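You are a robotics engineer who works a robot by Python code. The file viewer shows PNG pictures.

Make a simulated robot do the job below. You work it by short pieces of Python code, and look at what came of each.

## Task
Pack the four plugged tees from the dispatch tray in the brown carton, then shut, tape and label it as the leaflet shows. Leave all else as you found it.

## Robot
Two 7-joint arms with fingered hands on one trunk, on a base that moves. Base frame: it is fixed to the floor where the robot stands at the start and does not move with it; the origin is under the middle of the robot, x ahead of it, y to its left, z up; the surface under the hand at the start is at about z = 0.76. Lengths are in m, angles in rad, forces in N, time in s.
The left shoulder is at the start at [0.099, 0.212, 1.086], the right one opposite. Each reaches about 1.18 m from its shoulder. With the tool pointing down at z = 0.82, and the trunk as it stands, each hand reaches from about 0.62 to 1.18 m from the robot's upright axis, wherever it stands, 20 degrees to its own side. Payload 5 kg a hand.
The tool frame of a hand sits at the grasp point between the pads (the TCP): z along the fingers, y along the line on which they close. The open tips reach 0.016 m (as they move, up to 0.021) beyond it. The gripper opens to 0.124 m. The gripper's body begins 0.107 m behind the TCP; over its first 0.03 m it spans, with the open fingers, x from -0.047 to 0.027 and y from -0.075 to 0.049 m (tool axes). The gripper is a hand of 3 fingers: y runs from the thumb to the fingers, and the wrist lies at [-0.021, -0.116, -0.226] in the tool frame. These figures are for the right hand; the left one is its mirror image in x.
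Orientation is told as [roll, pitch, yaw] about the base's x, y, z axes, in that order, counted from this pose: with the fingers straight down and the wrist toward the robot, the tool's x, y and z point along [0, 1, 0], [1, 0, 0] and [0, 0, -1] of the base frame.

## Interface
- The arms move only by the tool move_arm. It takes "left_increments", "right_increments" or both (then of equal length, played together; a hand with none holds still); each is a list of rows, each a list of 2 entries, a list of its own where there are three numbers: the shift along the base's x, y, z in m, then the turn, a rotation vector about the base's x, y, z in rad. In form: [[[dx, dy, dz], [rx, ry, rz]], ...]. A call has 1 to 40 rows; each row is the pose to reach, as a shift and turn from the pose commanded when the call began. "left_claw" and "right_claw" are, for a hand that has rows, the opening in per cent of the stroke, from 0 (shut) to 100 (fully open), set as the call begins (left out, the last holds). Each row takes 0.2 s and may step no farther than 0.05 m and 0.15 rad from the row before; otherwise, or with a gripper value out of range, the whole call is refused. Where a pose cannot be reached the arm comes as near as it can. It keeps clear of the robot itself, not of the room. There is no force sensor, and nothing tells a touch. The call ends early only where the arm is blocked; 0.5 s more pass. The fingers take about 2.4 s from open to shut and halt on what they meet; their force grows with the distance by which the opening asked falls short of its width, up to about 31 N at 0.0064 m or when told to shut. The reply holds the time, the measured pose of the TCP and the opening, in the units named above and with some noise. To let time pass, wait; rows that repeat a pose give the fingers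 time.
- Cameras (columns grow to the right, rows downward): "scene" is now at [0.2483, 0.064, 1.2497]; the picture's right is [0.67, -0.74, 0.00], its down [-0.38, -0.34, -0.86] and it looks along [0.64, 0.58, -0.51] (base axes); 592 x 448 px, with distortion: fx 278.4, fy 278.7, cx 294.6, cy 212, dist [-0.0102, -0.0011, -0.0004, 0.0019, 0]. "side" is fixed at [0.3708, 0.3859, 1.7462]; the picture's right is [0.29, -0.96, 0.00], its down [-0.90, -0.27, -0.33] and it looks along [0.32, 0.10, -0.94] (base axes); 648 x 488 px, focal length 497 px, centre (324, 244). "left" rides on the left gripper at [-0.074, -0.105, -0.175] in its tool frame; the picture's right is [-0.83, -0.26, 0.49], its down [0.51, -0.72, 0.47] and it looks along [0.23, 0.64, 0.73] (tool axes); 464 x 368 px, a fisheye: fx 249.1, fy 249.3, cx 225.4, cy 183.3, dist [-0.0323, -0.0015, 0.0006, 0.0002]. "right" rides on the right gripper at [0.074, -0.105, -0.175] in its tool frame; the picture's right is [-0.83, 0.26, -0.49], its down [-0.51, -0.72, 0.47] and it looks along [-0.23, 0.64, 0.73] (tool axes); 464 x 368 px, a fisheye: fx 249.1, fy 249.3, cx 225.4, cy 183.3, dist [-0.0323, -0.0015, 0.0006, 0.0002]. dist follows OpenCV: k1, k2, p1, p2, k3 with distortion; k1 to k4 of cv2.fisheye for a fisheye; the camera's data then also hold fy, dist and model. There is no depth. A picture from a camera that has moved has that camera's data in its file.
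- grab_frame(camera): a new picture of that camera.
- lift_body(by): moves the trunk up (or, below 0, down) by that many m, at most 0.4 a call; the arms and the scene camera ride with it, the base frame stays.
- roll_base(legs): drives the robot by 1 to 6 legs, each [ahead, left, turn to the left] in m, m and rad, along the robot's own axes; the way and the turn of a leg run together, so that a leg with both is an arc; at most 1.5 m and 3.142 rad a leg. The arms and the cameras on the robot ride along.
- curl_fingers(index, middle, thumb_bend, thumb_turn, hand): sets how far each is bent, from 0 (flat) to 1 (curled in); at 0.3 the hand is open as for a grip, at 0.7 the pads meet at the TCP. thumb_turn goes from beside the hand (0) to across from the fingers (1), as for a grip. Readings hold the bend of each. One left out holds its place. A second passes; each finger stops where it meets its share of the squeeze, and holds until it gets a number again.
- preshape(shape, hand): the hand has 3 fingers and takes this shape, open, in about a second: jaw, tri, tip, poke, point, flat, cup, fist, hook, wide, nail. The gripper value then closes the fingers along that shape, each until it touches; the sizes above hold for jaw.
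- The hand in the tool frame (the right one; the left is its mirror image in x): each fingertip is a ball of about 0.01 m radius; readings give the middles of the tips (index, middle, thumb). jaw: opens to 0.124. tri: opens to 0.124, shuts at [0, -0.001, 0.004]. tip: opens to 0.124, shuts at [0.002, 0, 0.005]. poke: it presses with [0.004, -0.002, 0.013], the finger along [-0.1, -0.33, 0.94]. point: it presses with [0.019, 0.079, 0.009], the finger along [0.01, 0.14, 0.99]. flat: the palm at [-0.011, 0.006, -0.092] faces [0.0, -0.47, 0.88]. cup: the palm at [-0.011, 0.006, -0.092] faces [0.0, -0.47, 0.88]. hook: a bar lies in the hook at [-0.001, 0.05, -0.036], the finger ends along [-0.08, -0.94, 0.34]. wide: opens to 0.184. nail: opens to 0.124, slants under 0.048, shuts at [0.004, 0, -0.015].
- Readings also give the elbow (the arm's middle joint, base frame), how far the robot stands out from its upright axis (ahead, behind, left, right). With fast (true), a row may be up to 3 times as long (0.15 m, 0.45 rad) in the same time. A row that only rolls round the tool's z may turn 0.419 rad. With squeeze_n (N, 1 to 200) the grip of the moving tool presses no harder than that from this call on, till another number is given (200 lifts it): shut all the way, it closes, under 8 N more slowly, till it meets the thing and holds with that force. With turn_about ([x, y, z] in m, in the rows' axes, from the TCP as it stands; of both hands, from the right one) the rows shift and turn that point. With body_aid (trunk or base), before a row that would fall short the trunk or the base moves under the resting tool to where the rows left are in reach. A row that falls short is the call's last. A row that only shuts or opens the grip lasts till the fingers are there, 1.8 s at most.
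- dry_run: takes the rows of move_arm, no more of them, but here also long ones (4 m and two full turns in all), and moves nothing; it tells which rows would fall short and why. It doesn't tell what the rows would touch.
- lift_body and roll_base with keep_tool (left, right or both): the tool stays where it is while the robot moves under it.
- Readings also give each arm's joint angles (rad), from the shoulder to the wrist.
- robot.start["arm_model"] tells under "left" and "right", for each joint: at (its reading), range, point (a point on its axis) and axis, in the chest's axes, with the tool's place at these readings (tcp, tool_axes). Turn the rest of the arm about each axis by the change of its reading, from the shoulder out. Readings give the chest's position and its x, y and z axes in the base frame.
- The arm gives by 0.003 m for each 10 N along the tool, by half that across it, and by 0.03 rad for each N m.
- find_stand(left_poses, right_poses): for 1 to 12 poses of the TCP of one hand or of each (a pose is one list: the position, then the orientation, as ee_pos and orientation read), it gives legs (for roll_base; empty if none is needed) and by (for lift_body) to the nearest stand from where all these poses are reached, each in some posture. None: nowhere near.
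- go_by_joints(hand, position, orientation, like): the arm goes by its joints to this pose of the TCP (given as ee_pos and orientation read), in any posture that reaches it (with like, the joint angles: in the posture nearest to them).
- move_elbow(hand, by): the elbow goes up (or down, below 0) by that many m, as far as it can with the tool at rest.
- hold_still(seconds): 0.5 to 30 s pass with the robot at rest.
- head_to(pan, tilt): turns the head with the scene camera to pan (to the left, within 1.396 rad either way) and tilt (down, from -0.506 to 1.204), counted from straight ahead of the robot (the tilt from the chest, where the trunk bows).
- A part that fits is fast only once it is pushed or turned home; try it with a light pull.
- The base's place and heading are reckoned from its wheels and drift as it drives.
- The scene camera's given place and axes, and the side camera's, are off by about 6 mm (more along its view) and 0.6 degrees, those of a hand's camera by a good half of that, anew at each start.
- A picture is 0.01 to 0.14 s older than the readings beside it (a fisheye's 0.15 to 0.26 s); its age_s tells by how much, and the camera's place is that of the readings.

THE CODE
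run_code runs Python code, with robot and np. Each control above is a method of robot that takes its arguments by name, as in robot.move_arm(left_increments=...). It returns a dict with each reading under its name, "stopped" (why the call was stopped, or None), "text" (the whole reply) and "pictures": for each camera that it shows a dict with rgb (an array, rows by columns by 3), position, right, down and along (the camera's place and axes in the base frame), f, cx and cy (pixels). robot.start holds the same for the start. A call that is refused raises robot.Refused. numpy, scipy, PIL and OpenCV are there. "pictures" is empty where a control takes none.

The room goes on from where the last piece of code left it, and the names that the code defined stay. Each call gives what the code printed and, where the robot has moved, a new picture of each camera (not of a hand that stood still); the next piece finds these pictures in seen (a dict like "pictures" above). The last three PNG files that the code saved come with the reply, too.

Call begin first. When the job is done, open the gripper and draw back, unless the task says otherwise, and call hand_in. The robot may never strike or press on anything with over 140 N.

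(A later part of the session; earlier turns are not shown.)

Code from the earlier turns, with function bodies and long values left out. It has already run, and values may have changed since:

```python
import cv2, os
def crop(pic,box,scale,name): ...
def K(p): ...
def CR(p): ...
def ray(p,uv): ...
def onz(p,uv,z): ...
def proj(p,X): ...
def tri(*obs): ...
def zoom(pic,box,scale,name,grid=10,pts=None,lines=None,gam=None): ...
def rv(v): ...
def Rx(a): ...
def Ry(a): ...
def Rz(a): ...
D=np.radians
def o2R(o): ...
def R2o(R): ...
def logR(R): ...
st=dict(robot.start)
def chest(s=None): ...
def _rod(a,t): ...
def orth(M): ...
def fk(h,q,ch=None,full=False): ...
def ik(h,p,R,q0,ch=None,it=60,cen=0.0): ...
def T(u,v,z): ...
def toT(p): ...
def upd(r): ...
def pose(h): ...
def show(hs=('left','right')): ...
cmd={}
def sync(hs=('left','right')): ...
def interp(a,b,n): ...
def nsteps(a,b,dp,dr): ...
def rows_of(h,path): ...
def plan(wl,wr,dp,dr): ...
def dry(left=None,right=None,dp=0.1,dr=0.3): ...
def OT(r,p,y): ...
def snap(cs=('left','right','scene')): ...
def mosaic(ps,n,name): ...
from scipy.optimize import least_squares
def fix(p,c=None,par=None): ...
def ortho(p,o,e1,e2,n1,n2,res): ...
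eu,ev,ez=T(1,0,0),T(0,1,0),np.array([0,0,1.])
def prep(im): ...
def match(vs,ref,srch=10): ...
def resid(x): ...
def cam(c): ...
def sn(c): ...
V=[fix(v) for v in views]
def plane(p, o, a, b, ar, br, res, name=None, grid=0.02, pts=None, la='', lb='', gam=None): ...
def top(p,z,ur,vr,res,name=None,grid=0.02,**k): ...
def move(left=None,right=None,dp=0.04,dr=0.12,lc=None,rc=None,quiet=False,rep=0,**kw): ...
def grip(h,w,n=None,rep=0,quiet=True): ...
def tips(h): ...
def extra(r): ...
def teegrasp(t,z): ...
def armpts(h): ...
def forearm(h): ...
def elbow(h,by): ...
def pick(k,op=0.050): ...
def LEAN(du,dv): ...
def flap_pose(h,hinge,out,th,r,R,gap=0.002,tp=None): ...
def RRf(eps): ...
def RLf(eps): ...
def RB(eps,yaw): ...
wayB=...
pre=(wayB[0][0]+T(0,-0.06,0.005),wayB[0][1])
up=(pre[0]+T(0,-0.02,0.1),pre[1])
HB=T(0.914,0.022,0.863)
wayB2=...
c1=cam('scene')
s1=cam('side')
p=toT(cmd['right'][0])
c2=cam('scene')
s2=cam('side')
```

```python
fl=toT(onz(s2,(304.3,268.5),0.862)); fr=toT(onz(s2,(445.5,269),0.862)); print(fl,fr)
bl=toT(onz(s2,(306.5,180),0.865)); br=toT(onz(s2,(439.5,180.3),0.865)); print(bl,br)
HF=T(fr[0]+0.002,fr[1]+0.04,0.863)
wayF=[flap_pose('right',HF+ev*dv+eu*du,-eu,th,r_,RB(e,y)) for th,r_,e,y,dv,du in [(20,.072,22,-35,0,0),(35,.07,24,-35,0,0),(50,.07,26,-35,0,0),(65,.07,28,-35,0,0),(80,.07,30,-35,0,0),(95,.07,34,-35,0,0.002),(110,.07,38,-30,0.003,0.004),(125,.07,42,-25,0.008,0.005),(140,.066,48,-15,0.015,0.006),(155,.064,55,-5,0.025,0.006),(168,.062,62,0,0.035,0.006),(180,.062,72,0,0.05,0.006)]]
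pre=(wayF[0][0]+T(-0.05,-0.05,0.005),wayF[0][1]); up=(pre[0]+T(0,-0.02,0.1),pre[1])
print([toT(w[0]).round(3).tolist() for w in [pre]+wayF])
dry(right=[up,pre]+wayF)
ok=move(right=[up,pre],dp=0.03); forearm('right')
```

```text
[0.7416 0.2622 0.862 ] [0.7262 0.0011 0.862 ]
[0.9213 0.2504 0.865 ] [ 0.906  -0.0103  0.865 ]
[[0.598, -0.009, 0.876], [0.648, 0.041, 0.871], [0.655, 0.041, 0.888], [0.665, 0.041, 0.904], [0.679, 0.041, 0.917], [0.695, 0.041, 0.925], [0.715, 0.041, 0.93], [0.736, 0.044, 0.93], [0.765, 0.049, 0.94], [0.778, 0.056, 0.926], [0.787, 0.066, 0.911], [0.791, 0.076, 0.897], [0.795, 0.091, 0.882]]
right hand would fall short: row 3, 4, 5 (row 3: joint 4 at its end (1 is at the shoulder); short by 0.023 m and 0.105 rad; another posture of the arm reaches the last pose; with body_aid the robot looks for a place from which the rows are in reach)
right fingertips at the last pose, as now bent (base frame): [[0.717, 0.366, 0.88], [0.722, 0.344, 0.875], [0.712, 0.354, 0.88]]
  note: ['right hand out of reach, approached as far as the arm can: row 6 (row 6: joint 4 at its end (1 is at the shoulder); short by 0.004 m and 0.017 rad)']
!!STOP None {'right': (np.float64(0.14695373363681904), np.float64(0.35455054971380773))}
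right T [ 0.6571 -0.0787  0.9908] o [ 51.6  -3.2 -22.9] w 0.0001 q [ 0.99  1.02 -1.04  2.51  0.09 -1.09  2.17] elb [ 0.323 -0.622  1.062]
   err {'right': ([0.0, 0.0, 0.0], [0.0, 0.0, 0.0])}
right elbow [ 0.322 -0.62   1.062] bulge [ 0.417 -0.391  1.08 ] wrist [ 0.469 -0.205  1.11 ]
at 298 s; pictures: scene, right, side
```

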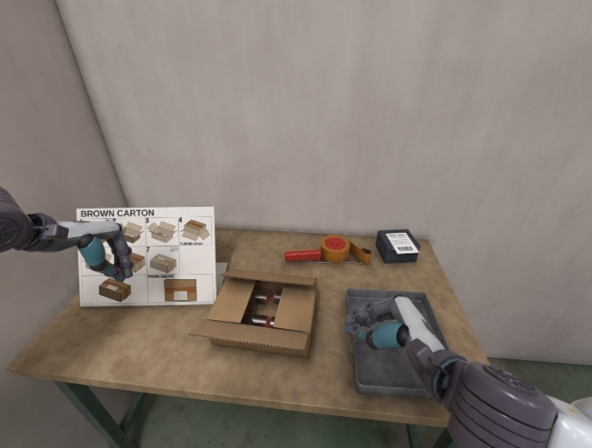

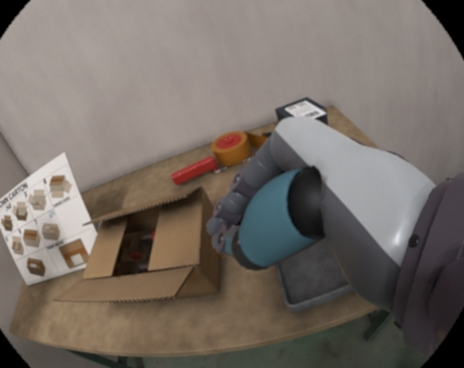

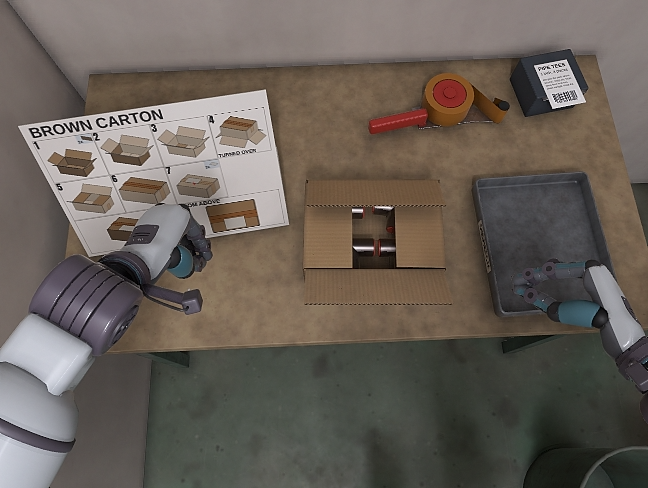

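```python
def dry(left=None,right=None,dp=0.06,dr=0.2):
    if isinstance(left,tuple): left=[left]
    if isinstance(right,tuple): right=[right]
    paths=plan(left,right,dp,dr)
    while len(list(paths.values())[0])>40:
        paths={h:p[::-2][::-1] for h,p in paths.items()}
    r=robot.dry_run(**{h+'_increments':rows_of(h,p) for h,p in paths.items()})
    ok='every row is in reach' in r['text']
    print([l for l in r['text'].split('\n') if 'fingertips' not in l]); return ok
HF=T(fr[0]+0.002,fr[1]+0.028,0.863)
wayF=[flap_pose('right',HF+ev*dv+eu*du,-eu,th,r_,RB(e,y)) for th,r_,e,y,dv,du in [(20,.072,20,-18,0,0),(35,.07,22,-20,0,0),(50,.07,25,-22,0,0),(65,.07,28,-24,0,0),(80,.07,30,-26,0,0),(95,.07,34,-28,0.003,0.002),(110,.07,38,-26,0.008,0.004),(125,.07,42,-22,0.015,0.005),(140,.066,48,-15,0.025,0.006),(155,.064,55,-5,0.035,0.006),(168,.062,62,0,0.045,0.006),(180,.062,72,0,0.06,0.006)]]
pre=(wayF[0][0]+T(0,-0.085,0.005),wayF[0][1]); up=(T(0.67,-0.075,0.95),RB(30,-15))
if dry(right=[up,pre]+wayF):
    ok=move(right=[up,pre],dp=0.03); forearm('right')
    if ok: move(right=wayF[:8],dp=0.012,dr=0.08); forearm('right')
```

```text
['every row is in reach']
right T [ 0.6467 -0.056   0.8757] o [ 69.8  -0.3 -17.8] w 0.0001 q [ 0.55  0.93 -0.88  2.24 -0.39 -0.5   2.48] elb [ 0.221 -0.596  0.982]
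   err {'right': ([-0.0027, -0.0, 0.0002], [-0.005, -0.004, 0.004])}
right elbow [ 0.222 -0.594  0.979] bulge [ 0.367 -0.396  0.94 ] wrist [ 0.468 -0.229  0.931]
right T [0.7605 0.0433 0.9418] o [ 48.   -0.3 -21.9] w 0.0001 q [ 1.08  0.62 -1.06  2.17  0.16 -1.18  1.97] elb [ 0.425 -0.481  0.972]
   err {'right': ([-0.0044, -0.0007, 0.0021], [-0.003, -0.005, 0.002])}
right elbow [ 0.423 -0.481  0.97 ] bulge [ 0.525 -0.26   1.019] wrist [ 0.584 -0.082  1.075]
at 305 s; pictures: scene, right, side
```

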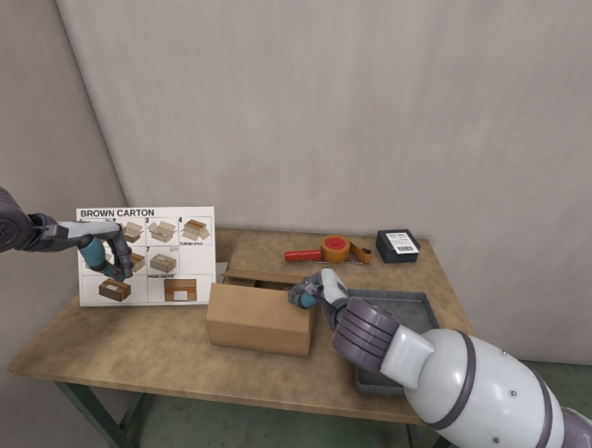

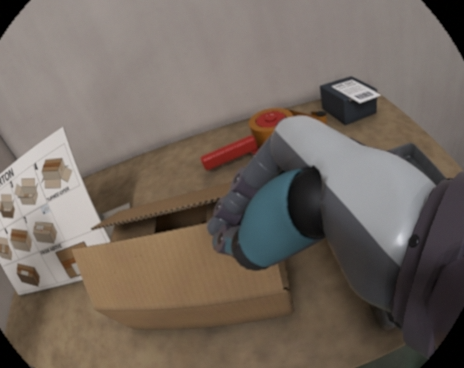

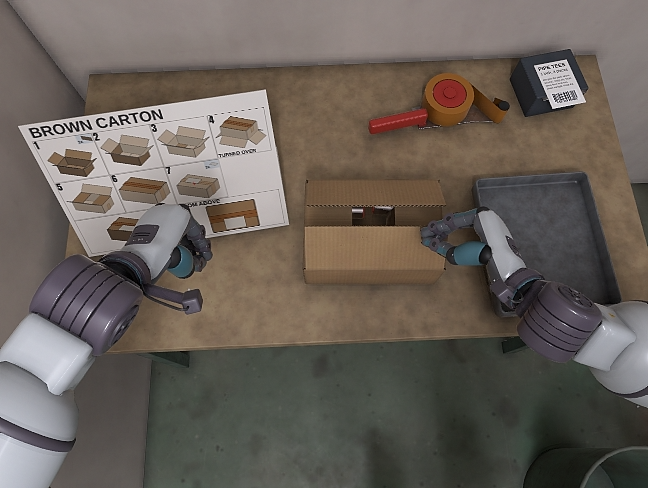

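```python
wF2=[flap_pose('right',HF+ev*dv+eu*0.001,-eu,th,r_,LEAN(-ln,0)@RB(e,y)) for th,r_,e,y,dv,ln in [(140,.066,48,-15,0.022,5),(155,.062,55,-5,0.032,12),(168,.058,62,0,0.04,18),(180,.056,72,0,0.05,20)]]
if dry(right=wF2):
    move(right=wF2,dp=0.008,dr=0.06,rep=4)
    c1=cam('scene'); s1=cam('side')
    p=toT(cmd['right'][0])
    move(right=[(T(p[0]-0.015,p[1],0.93),cmd['right'][1]),(T(0.76,p[1]-0.03,0.99),RRf(75)),(T(0.80,-0.20,1.02),RRf(80))],dp=0.02,quiet=True)
    robot.hold_still(seconds=1)
    c2=cam('scene'); s2=cam('side')
    mosaic([zoom(c1,(170,200,380,360),3,None,None),zoom(c2,(170,200,380,360),3,None,None),zoom(s1,(280,150,490,315),3,None,None),zoom(s2,(280,150,490,315),3,None,None)],2,'b.png')
```

```text
['every row is in reach']
right T [0.7787 0.0764 0.8834] o [ 17.6 -20.1   0.5] w 0.0001 q [ 1.25  0.52 -1.31  2.04  0.01 -1.24  1.52] elb [ 0.485 -0.439  0.997]
   err {'right': ([-0.0036, -0.0026, 0.0017], [-0.006, -0.002, 0.006])}
at 314 s; pictures: scene, right, side, b.png
```

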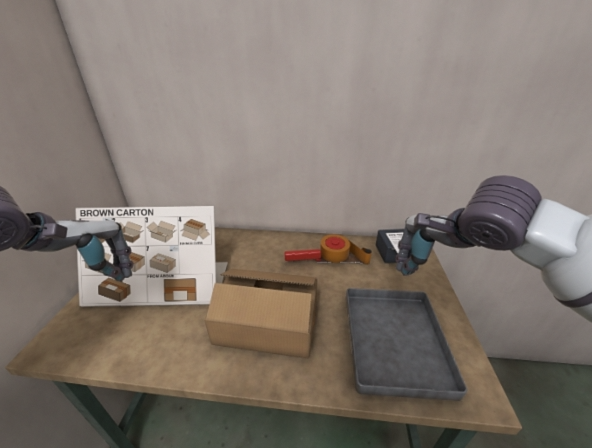

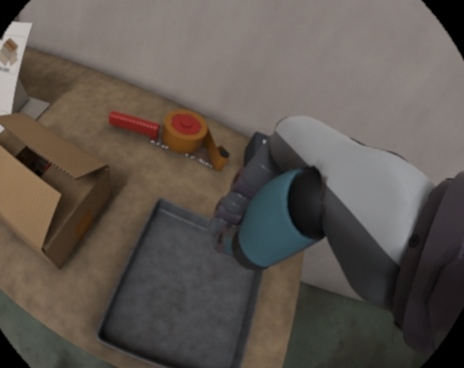

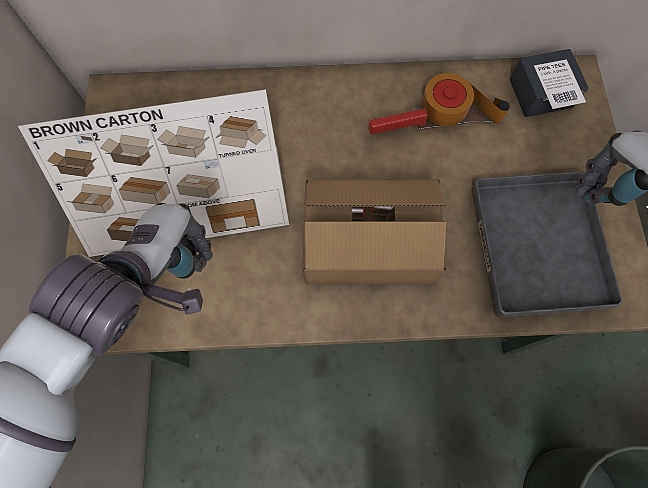

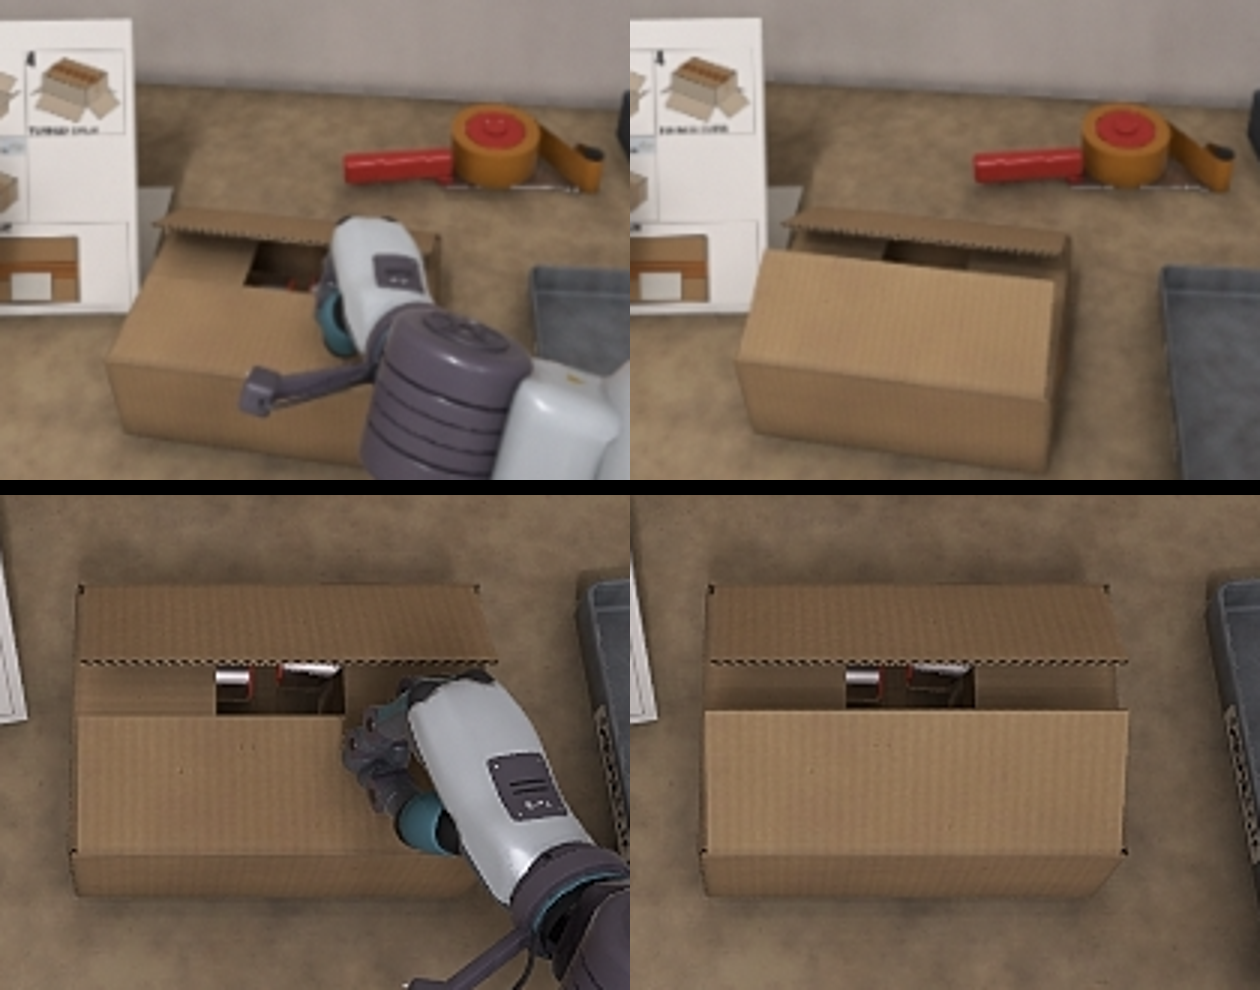

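```python
wr=[(T(1.0,-0.08,1.0),OT(0,0,10)),(T(1.085,-0.05,0.90),OT(0,0,10))]
if dry(right=wr):
    move(right=wr,rc=40,rep=3); forearm('right')
robot.hold_still(seconds=0.5)
g1=cam('right'); c=cam('scene'); s=cam('side')
zoom(g1,(60,130,240,300),6,'a.png',10)
zoom(c2,(275,228,380,272),12,'b.png',10)
zoom(s2,(360,65,520,140),8,'c.png',10)
```

```text
['every row is in reach']
right T [ 1.0849 -0.0529  0.8991] o [ 0.1  0.2 10.1] w 0.0497 q [ 1.61  0.28 -1.18  1.01  0.81 -1.04  0.55] elb [ 0.599 -0.33   1.125]
   err {'right': ([-0.0001, -0.0029, -0.0009], [0.0, 0.003, 0.001])}
right elbow [ 0.602 -0.333  1.123] bulge [ 0.819 -0.211  1.117] wrist [ 0.975 -0.095  1.125]
at 317 s; pictures: scene, right, side, a.png, b.png, c.png
```

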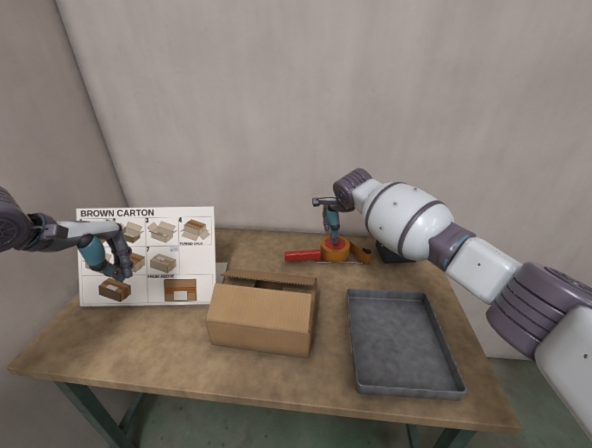

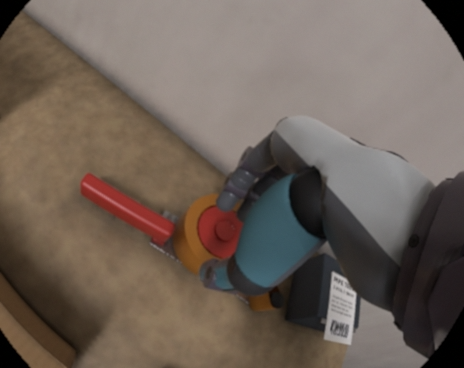

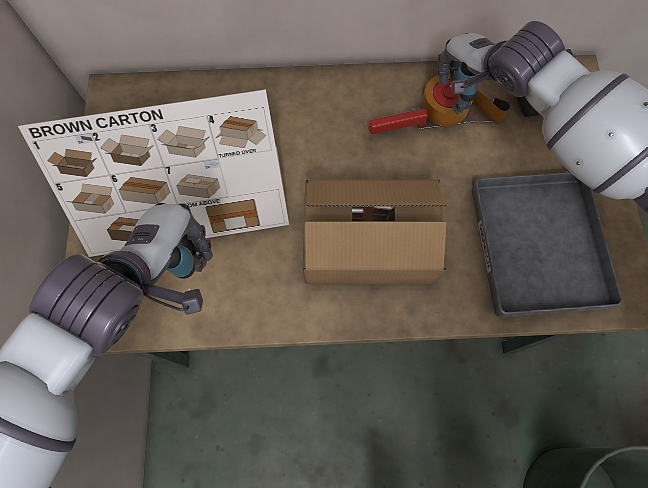

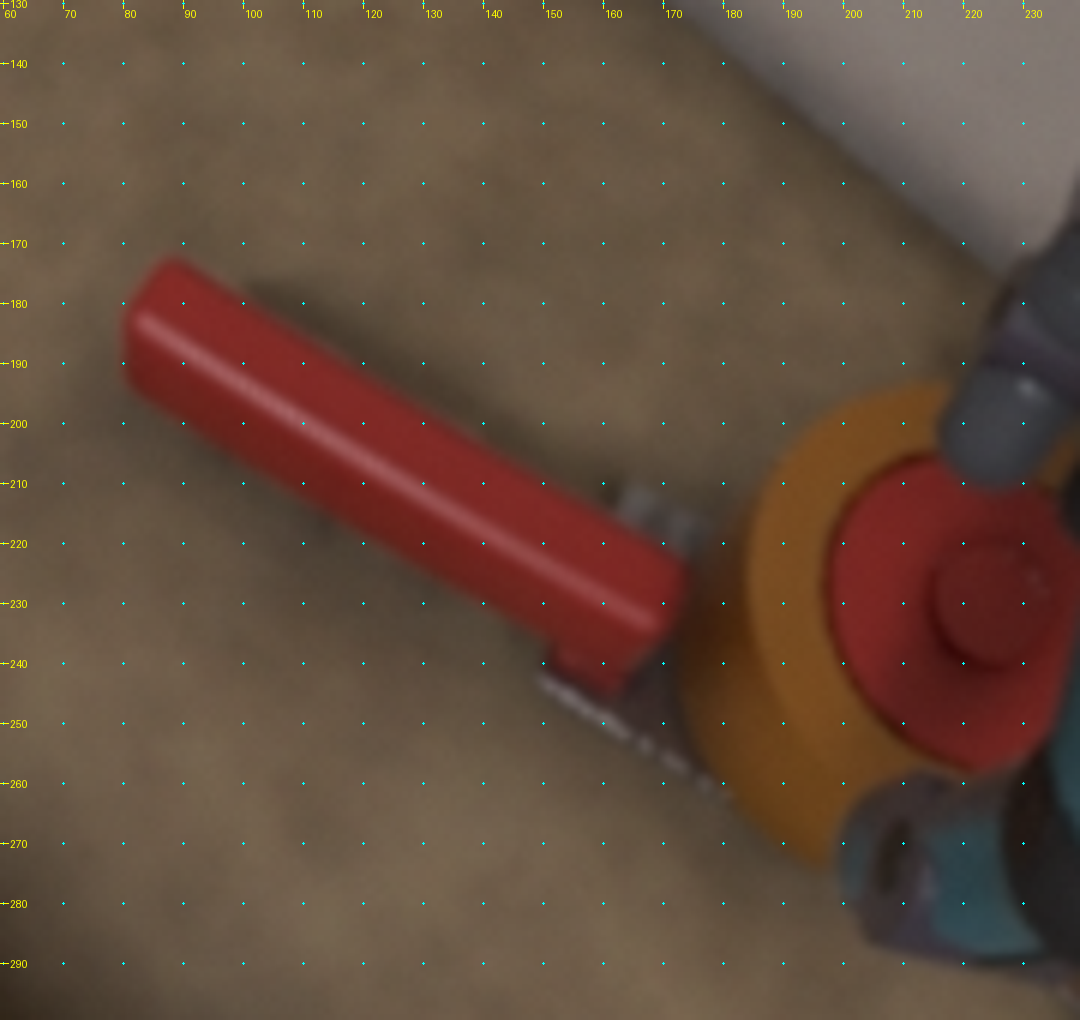

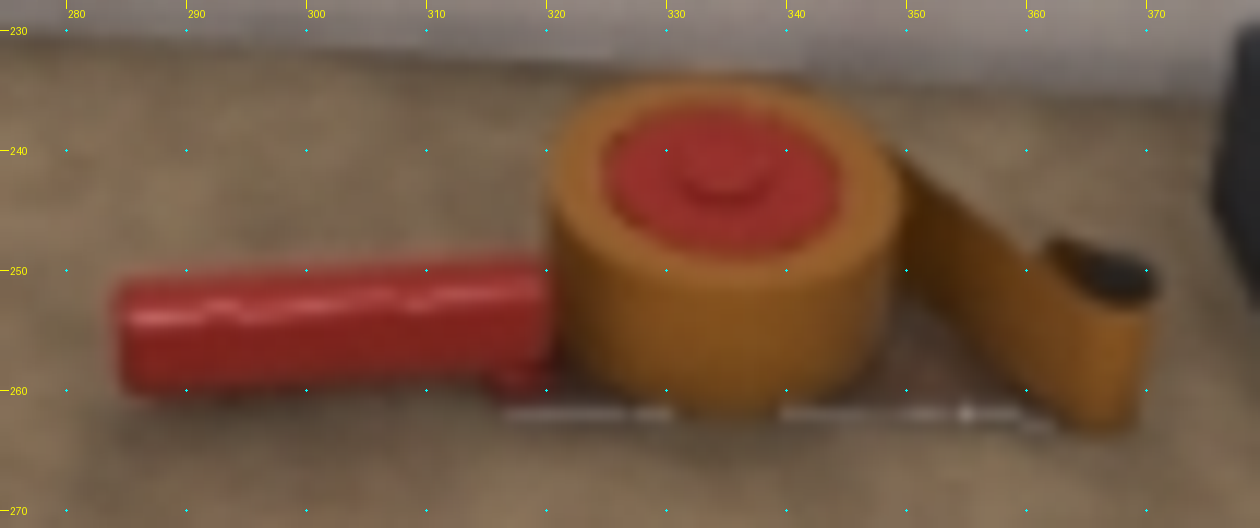

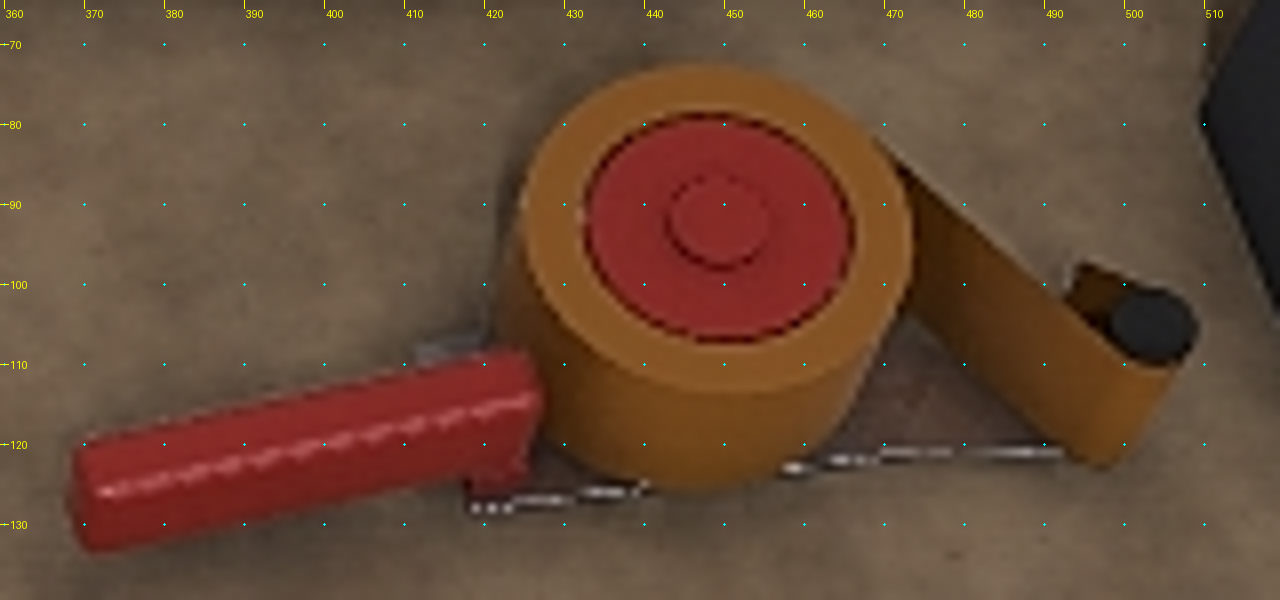

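```python
def redness(p):
    a=p['rgb'].astype(float)+1; return a[...,0]/(a[...,1]+a[...,2])*2
from scipy.spatial import ConvexHull
def contour_pts(p,thr,box):
    f=redness(p); f=cv2.resize(f[box[1]:box[3],box[0]:box[2]].astype(np.float32),None,fx=4,fy=4,interpolation=cv2.INTER_CUBIC)
    cs,_=cv2.findContours((f>thr).astype(np.uint8),cv2.RETR_EXTERNAL,cv2.CHAIN_APPROX_NONE)
    c=max(cs,key=cv2.contourArea)[::3,0,:]
    return (c+0.5)/4-0.5+box[:2]
sph=np.array([[np.cos(a)*np.cos(b),np.sin(a)*np.cos(b),np.sin(b)] for a in np.arange(0,6.28,0.523) for b in(-1.57,-1.05,-0.52,0,0.52,1.05,1.57)])
def hbox(x):
    u,v,z,yaw,Lh,tb,wc=x; r=0.004
    a=Rz(yaw)@ev; b=Rz(yaw)@eu
    cs=[T(u,v,z)+a*sa*(Lh/2-r)+b*sb*(tb/2-r)+ez*sc*(wc/2-r) for sa in(-1,1) for sb in(-1,1) for sc in(-1,1)]
    return np.vstack([c+r*sph for c in cs])
x0=np.array([1.092,0.04,0.789,D(10.3),0.125,0.02,0.032])
data=[]
for p in [g1,V[7],V[4],V[10],s2,c2]:
    q=proj(p,hbox(x0)); box=np.r_[np.floor(q.min(0))-5,np.ceil(q.max(0))+5].astype(int)
    data.append((p,contour_pts(p,2.15,box)))
def res(x):
    out=[]
    for p,c in data:
        H=ConvexHull(proj(p,hbox(x))); out.append((c@H.equations[:,:2].T+H.equations[:,2]).max(1))
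    return np.concatenate(out)
so=least_squares(res,x0,loss='cauchy',f_scale=0.4,x_scale=0.01); print(so.x,np.degrees(so.x[3]),np.median(np.abs(so.fun)))
HX=so.x
```

```text
[1.0922 0.0412 0.7882 0.1791 0.1312 0.0197 0.0332] 10.25990984362474 0.3748454164938755
at 317 s; pictures: none, as the robot has not moved
```

```python
ga=Rz(HX[3])@ev; gb=Rz(HX[3])@eu
G0p=T(1.1026,-0.187,0.7882); G0R=np.column_stack([gb,ga,ez])   # gun frame: x=b (blade side), y=a (handle), z=c
def G0(b,a,c=0): return G0p+G0R@np.array([b,a,c])
Rg=OT(0,0,np.degrees(HX[3]))
gp=G0(0.0304,0.195,0.002)
move(right=[(gp+[0,0,0.09],Rg),(gp+[0,0,0.04],Rg)],dp=0.02)
move(right=(gp,Rg),dp=0.01,rep=2)
grip('right',0,rep=3)
pg,Rg0=pose('right'); GH_p=Rg0.T@(G0p-pg); GH_R=Rg0.T@G0R
b0=cam('right')
move(right=(gp+[0,0,0.035],Rg),dp=0.005,rep=2)
print(st['right_grip_width'],st['right_fingertips'])
def gunlines(Gp,GR):
    f=lambda P_:[Gp+GR@np.array(q) for q in P_]
    circ=lambda b,a,r,c:f([(b+r*np.cos(t),a+r*np.sin(t),c) for t in np.linspace(0,2*np.pi,19)])
    L=[circ(0,0,0.012,0.027),circ(0,0,0.012,-0.025),circ(0.0593,0.1046,0.054,0.025),circ(0.0593,0.1046,0.037,0.026)]
    for c in(-0.0165,0.0165): L.append(f([(0.0204,0.161,c),(0.0204,0.291,c),(0.0404,0.291,c),(0.0404,0.161,c),(0.0204,0.161,c)]))
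    return L
def gun(h='right',ps=None):
    p,R=ps or pose(h); return p+R@GH_p,R@GH_R
c=cam('scene'); s=cam('side'); rr=cam('right')
zoom(c,(270,200,390,280),9,'a.png',None,lines=gunlines(*gun()))
mosaic([zoom(b0,(100,130,300,330),3,None,None),zoom(rr,(100,130,300,330),3,None,None)],2,'b.png')
```

```text
right T [1.0972 0.0095 0.8298] o [-0.2  0.2 10.2] w 0.0497 q [ 1.59  0.12 -1.22  0.78  0.77 -0.92  0.54] elb [ 0.607 -0.254  1.105]
   err {'right': ([-0.0006, -0.0008, -0.0004], [-0.004, 0.003, -0.002])}
right T [1.0954 0.0106 0.79  ] o [-0.1  0.2 10.2] w 0.0497 q [ 1.55  0.09 -1.21  0.7   0.75 -0.86  0.52] elb [ 0.602 -0.24   1.091]
   err {'right': ([-0.0023, 0.0003, -0.0002], [-0.002, 0.004, -0.002])}
right width 0.0165 bend [0.65, 0.64, 0.65, 1.0] tips [[0.006, 0.0178, 0.0051], [-0.0155, 0.0188, 0.0037], [0.0004, -0.0178, 0.0034]]
right T [1.0957 0.0089 0.8255] o [ 0.1  0.  10.2] w 0.0165 q [ 1.57  0.12 -1.2   0.78  0.75 -0.92  0.54] elb [ 0.603 -0.253  1.1  ]
   err {'right': ([-0.0021, -0.0014, 0.0003], [0.001, 0.0, -0.002])}
0.0165 [[0.006, 0.0178, 0.0051], [-0.0154, 0.0181, 0.0052], [-0.0002, -0.017, 0.0035]]
at 325 s; pictures: scene, right, side, a.png, b.png
```

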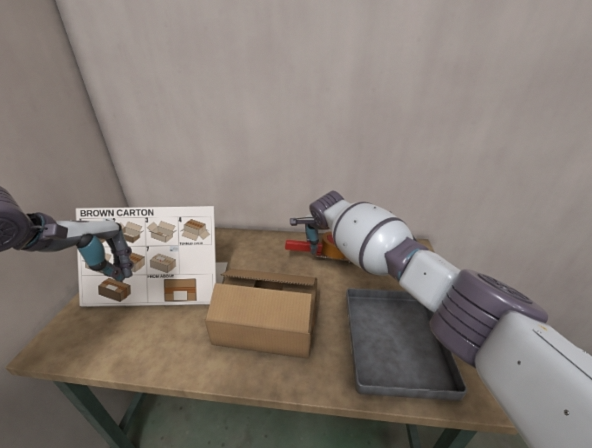

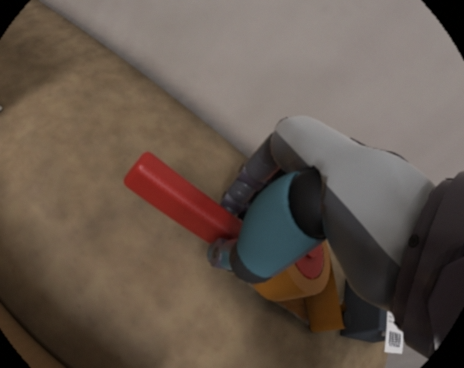

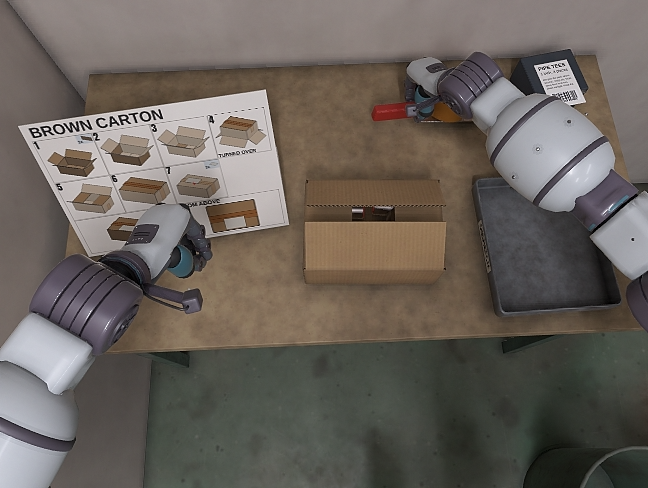

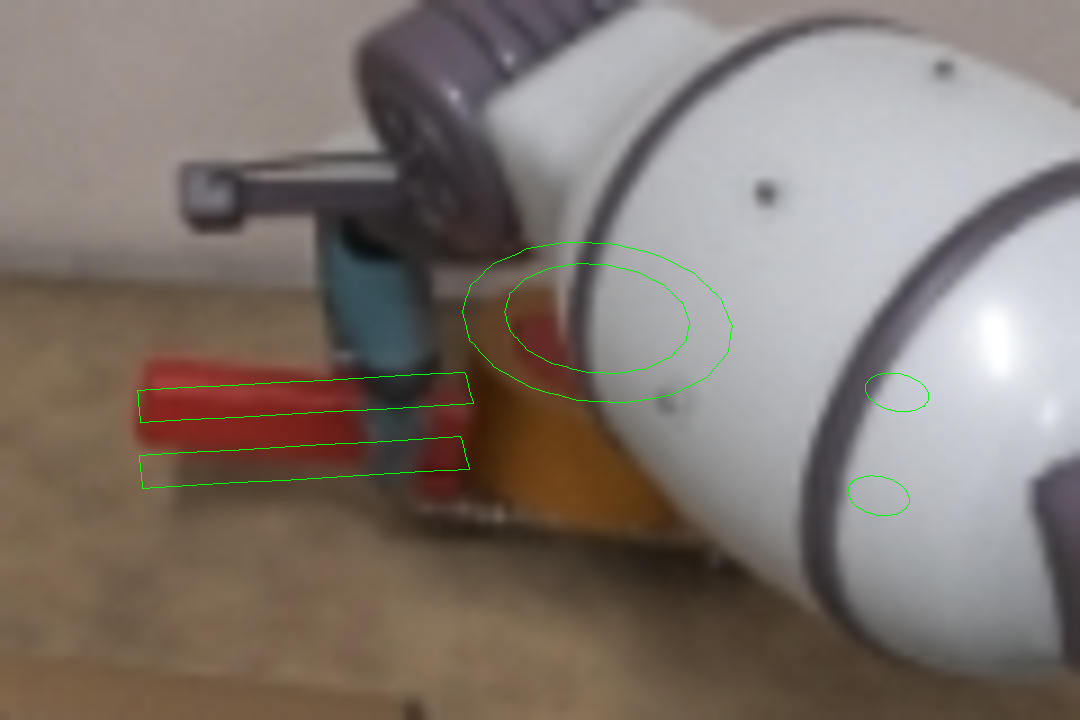

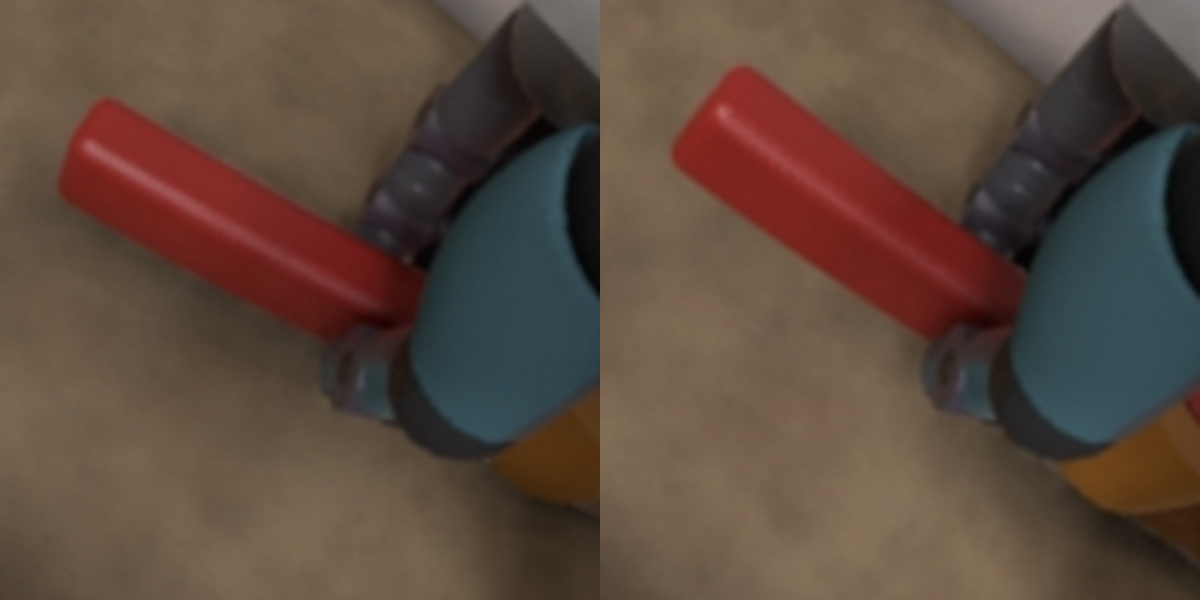

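```python
move(right=(gp+[0,0,0.001],Rg),dp=0.005,rep=2)
b1=cam('right')
grip('right',0.045,rep=2)
move(right=[(gp+[0,0,0.09],Rg),(T(0.95,-0.2,1.0),OT(0,0,20)),(T(0.80,-0.25,1.02),OT(0,0,20))],dp=0.025,quiet=True)
s=cam('side')
mosaic([zoom(b0,(100,130,300,330),3,None,None),zoom(b1,(100,130,300,330),3,None,None)],2,'b.png')
zoom(s,(360,65,520,140),8,'c.png',None,lines=gunlines(G0p,G0R))
```

```text
right T [1.0947 0.0083 0.7928] o [-0.6 -0.2 10.2] w 0.0167 q [ 1.55  0.09 -1.2   0.73  0.73 -0.87  0.52] elb [ 0.6   -0.242  1.091]
   err {'right': ([-0.0031, -0.002, 0.0016], [-0.009, -0.005, -0.002])}
right width 0.0449 bend [0.56, 0.55, 0.55, 1.0] tips [[0.0085, 0.0319, 0.0048], [-0.016, 0.0319, 0.0047], [0.0, -0.0337, 0.0035]]
at 334 s; pictures: scene, right, side, b.png, c.png
```

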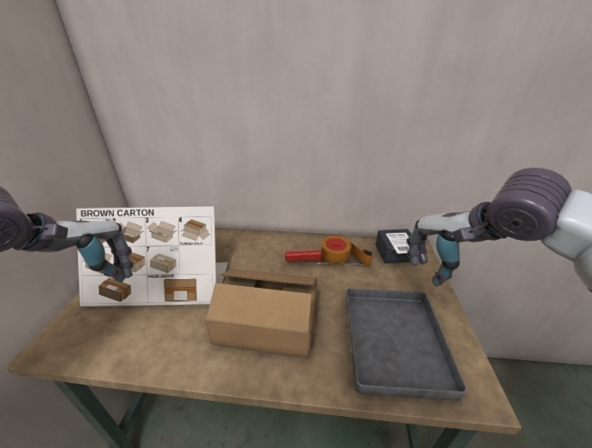

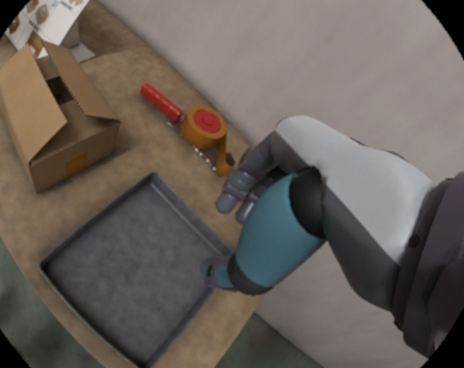

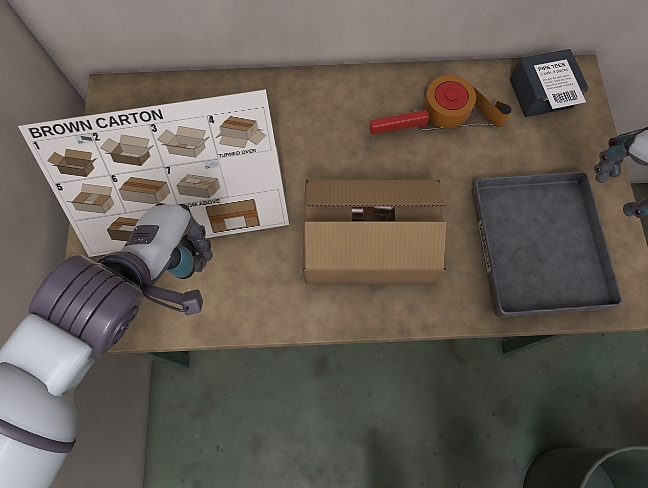

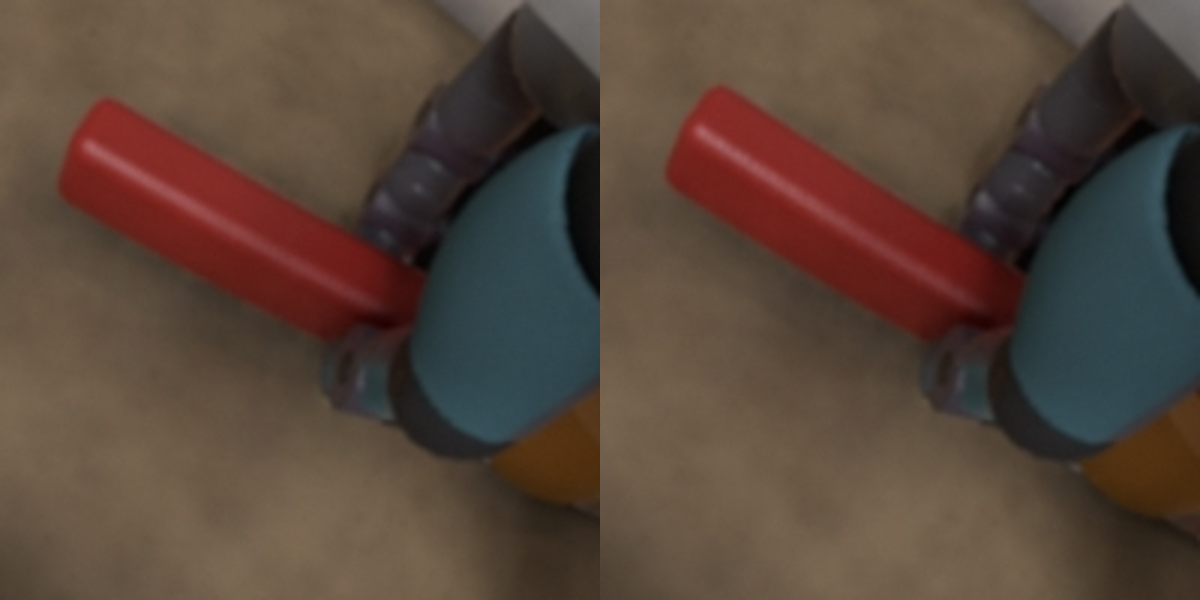

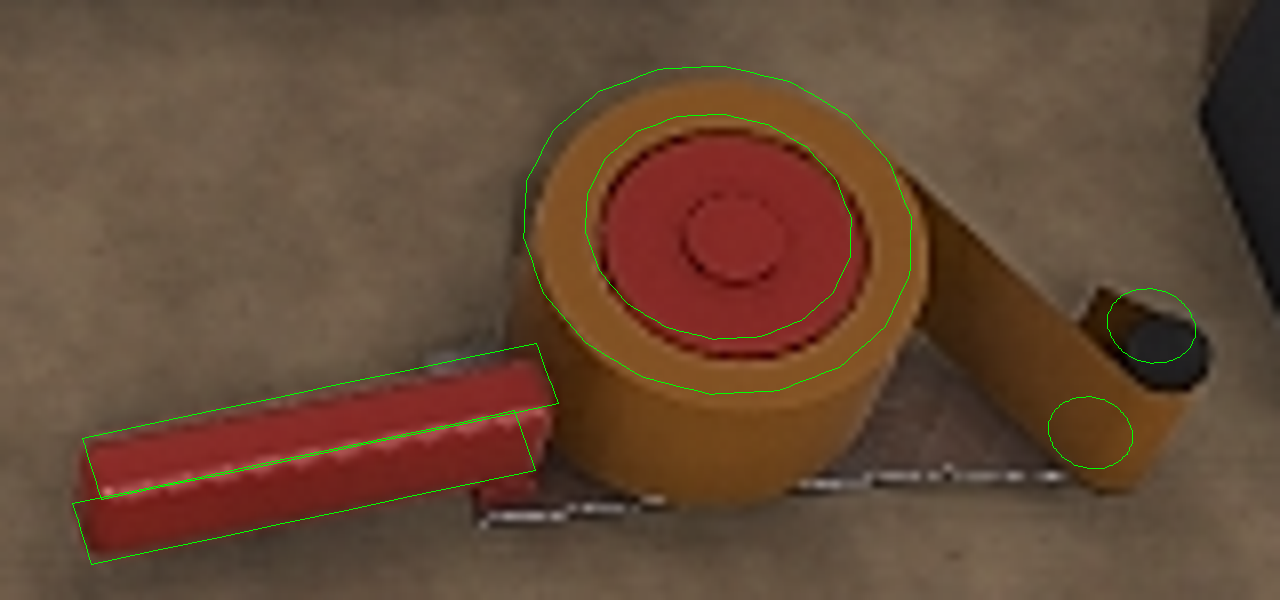

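```python
def RW(phi,pa=28):
    a=np.cos(D(phi))*ev+np.sin(D(phi))*ez; b=-np.sin(D(phi))*ev+np.cos(D(phi))*ez
    c_,s_=np.cos(D(pa)),np.sin(D(pa))
    return np.column_stack([a,c_*eu+s_*b,s_*eu-c_*b])
wr=[(T(0.80,-0.1,1.15),RRf(45)),(T(0.72,0.16,1.25),RW(90))]
move(left=(T(0.66,0.56,1.05),OT(0,-5,0)),quiet=True)
if dry(right=wr): move(right=wr); forearm('right')
def prof(h,c='side',res=0.0005):
    p,R=pose(h)
    return plane(cam(c),p,R[:,1],R[:,2],(-0.10,0.13),(-0.16,0.03),res,None,pts=[(t[1],t[2]) for t in st[h+'_fingertips']])
ims=[]
r=upd(robot.preshape(shape='hook',hand='right')); print(st['right_bend'],st['right_fingertips']); ims.append(prof('right'))
grip('right',0,rep=3); ims.append(prof('right'))
for b_ in (0.5,0.7,0.8,0.88):
    r=upd(robot.curl_fingers(index=b_,middle=b_,hand='right')); print(st['right_bend'],st['right_fingertips']); ims.append(prof('right'))
mosaic(ims,3,'a.png')
```

```text
['every row is in reach']
right T [0.7181 0.1603 1.2527] o [ 89.9   0.1 -27.8] w 0.0449 q [ 1.08  0.21 -0.88  2.34 -0.21 -1.26  2.27] elb [ 0.472 -0.304  0.923]
   err {'right': ([-0.0019, 0.0003, 0.0027], [-0.001, 0.003, 0.004])}
right elbow [ 0.472 -0.302  0.925] bulge [ 0.507 -0.12   1.091] wrist [0.51  0.014 1.232]
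[0.57, 0.48, 0.76, 0.14] [[0.0121, 0.0431, -0.019], [-0.0154, 0.0497, -0.0091], [0.0617, 0.0596, -0.0533]]
right width 0.0 bend [1.0, 1.0, 0.82, 0.13] tips [[0.0115, 0.0012, -0.0764], [-0.0141, -0.0003, -0.075], [0.05, 0.0645, -0.0541]]
[0.86, 0.85, 0.82, 0.13] [[0.0095, 0.0047, -0.047], [-0.0136, 0.0053, -0.0426], [0.05, 0.0645, -0.0541]]
[0.87, 0.8, 0.82, 0.13] [[0.009, -0.0153, -0.0395], [-0.0141, -0.0047, -0.0238], [0.05, 0.0645, -0.0541]]
[0.8, 0.8, 0.82, 0.13] [[0.0082, -0.0135, -0.0182], [-0.0145, -0.0117, -0.0194], [0.05, 0.0645, -0.0541]]
[0.87, 0.88, 0.82, 0.13] [[0.0084, -0.0204, -0.0392], [-0.0142, -0.0165, -0.0419], [0.05, 0.0645, -0.0541]]
at 350 s; pictures: scene, right, left, side, a.png
```

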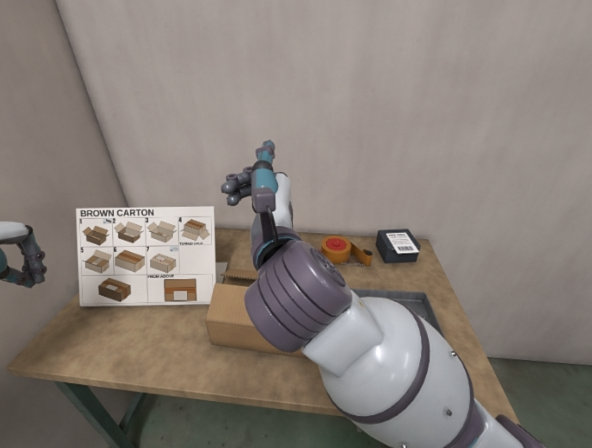

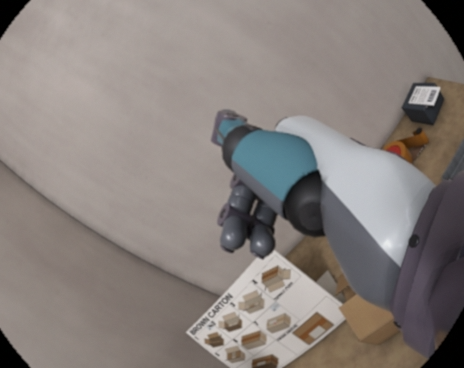

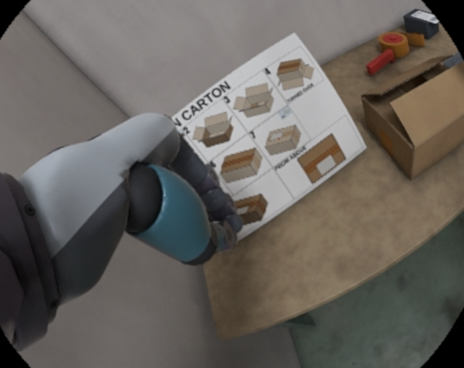

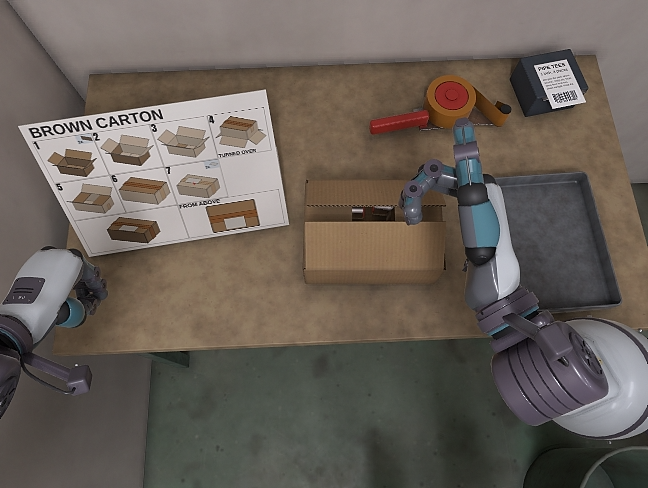

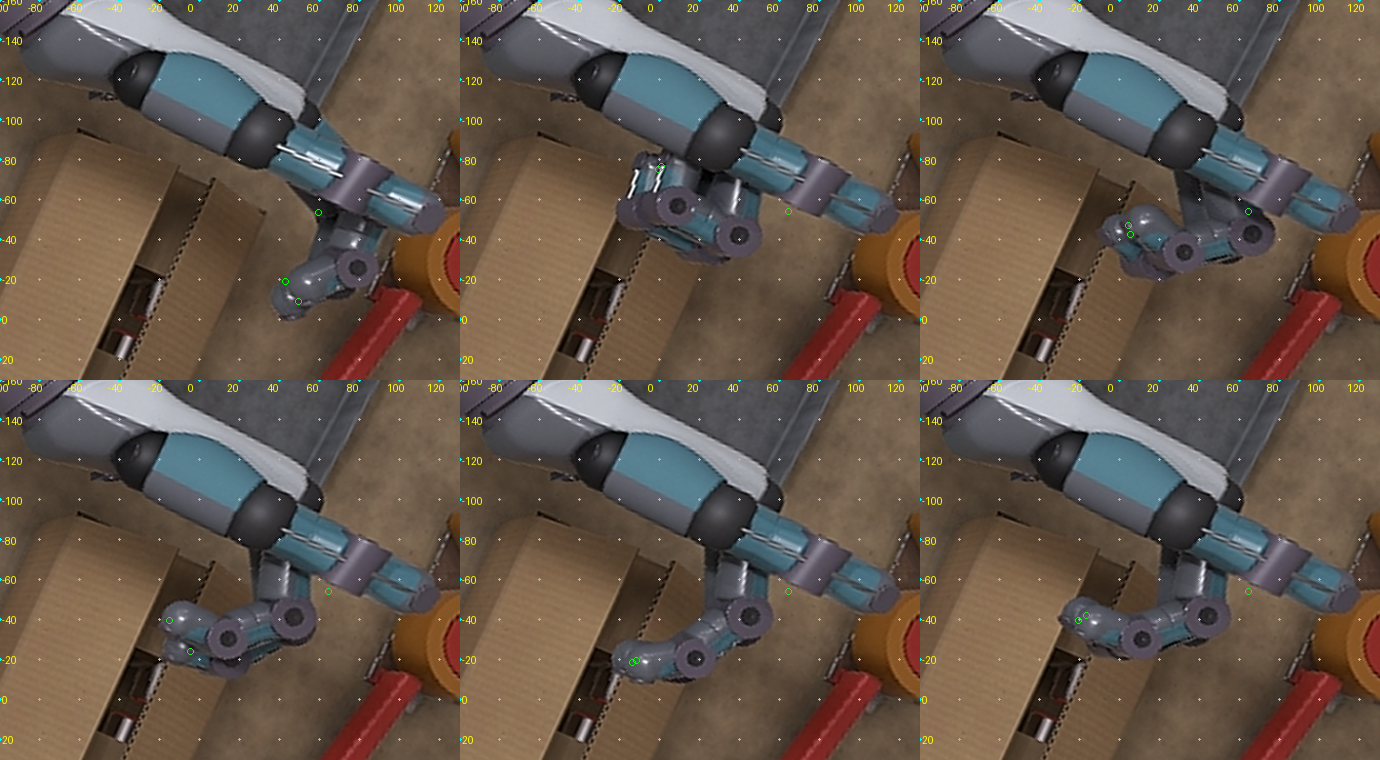

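```python
r=upd(robot.preshape(shape='hook',hand='right'))
RP2=(T(0.72,-0.36,1.10),RW(90))
if dry(right=RP2): move(right=RP2); forearm('right')
elbow('right',0.12)
r=upd(robot.lift_body(by=-0.08,keep_tool='both')); print(r['stopped'],extra(r),toT(st['chest position'])); sync(); show()
s=cam('side')
hub=toT(onz(s,(451.7,95.0),0.816)); rol=toT(onz(s,(505.3,108.8),0.816)); print(hub,rol)
hub0=toT(onz(s,(449.5,93),0.816)); rol0=toT(onz(s,(503.5,105.5),0.816)); print(hub0,rol0)
hubN=np.array([1.1422,-0.0733])+(hub-hub0)[:2]; rolN=np.array([1.1026,-0.187])+(rol-rol0)[:2]
dy=np.arctan2(*(hubN-rolN)[::-1])-np.arctan2(0.1137,0.0396); print(hubN,rolN,np.degrees(dy))
G1R=Rz(dy)@G0R; G1p=T(*rolN,0.7882)
yawg=np.degrees(HX[3]+dy)
gl=(T(*hubN,0.788),OT(0,0,yawg))
wl=[(T(0.85,0.25,1.04),OT(0,0,0)),(gl[0]+[0,0,0.16],gl[1]),(gl[0]+[0,0,0.06],gl[1]),gl]
dry(left=wl)
zoom(s,(360,65,520,140),6,'c.png',None,lines=gunlines(G1p,G1R))
```

```text
['every row is in reach']
right T [ 0.7185 -0.3625  1.1004] o [ 89.9   0.1 -27.7] w 0.04 q [-0.08  1.15  0.26  2.17  0.14  0.    2.54] elb [ 0.097 -0.665  1.094]
   err {'right': ([-0.0015, -0.0025, 0.0004], [-0.001, 0.003, 0.005])}
right elbow [ 0.097 -0.665  1.097] bulge [ 0.334 -0.59   1.08 ] wrist [ 0.511 -0.507  1.079]
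None []
right elbow [ 0.137 -0.7    1.219] bulge [ 0.352 -0.606  1.136] wrist [ 0.511 -0.506  1.08 ]
None [] [ 0.1637 -0.0142  1.2083]
left T [0.6599 0.5597 1.0542] o [ 0.1 -5.   0.2] w 0.0 q [ 1.49  1.92 -0.96  2.11  1.52 -0.8   0.36] elb [0.086 0.657 1.292]
right T [ 0.7171 -0.3614  1.1012] o [ 89.9  -0.1 -27.8] w 0.04 q [-0.52  1.34  0.82  2.28  2.01  0.14  0.89] elb [ 0.113 -0.698  1.136]
[ 1.1348 -0.0774  0.816 ] [ 1.0929 -0.1891  0.816 ]
[ 1.1403 -0.0732  0.816 ] [ 1.1015 -0.1866  0.816 ]
[ 1.1367 -0.0774] [ 1.094  -0.1895] -1.6668135339486234
['every row is in reach']
at 359 s; pictures: scene, right, side, c.png
```

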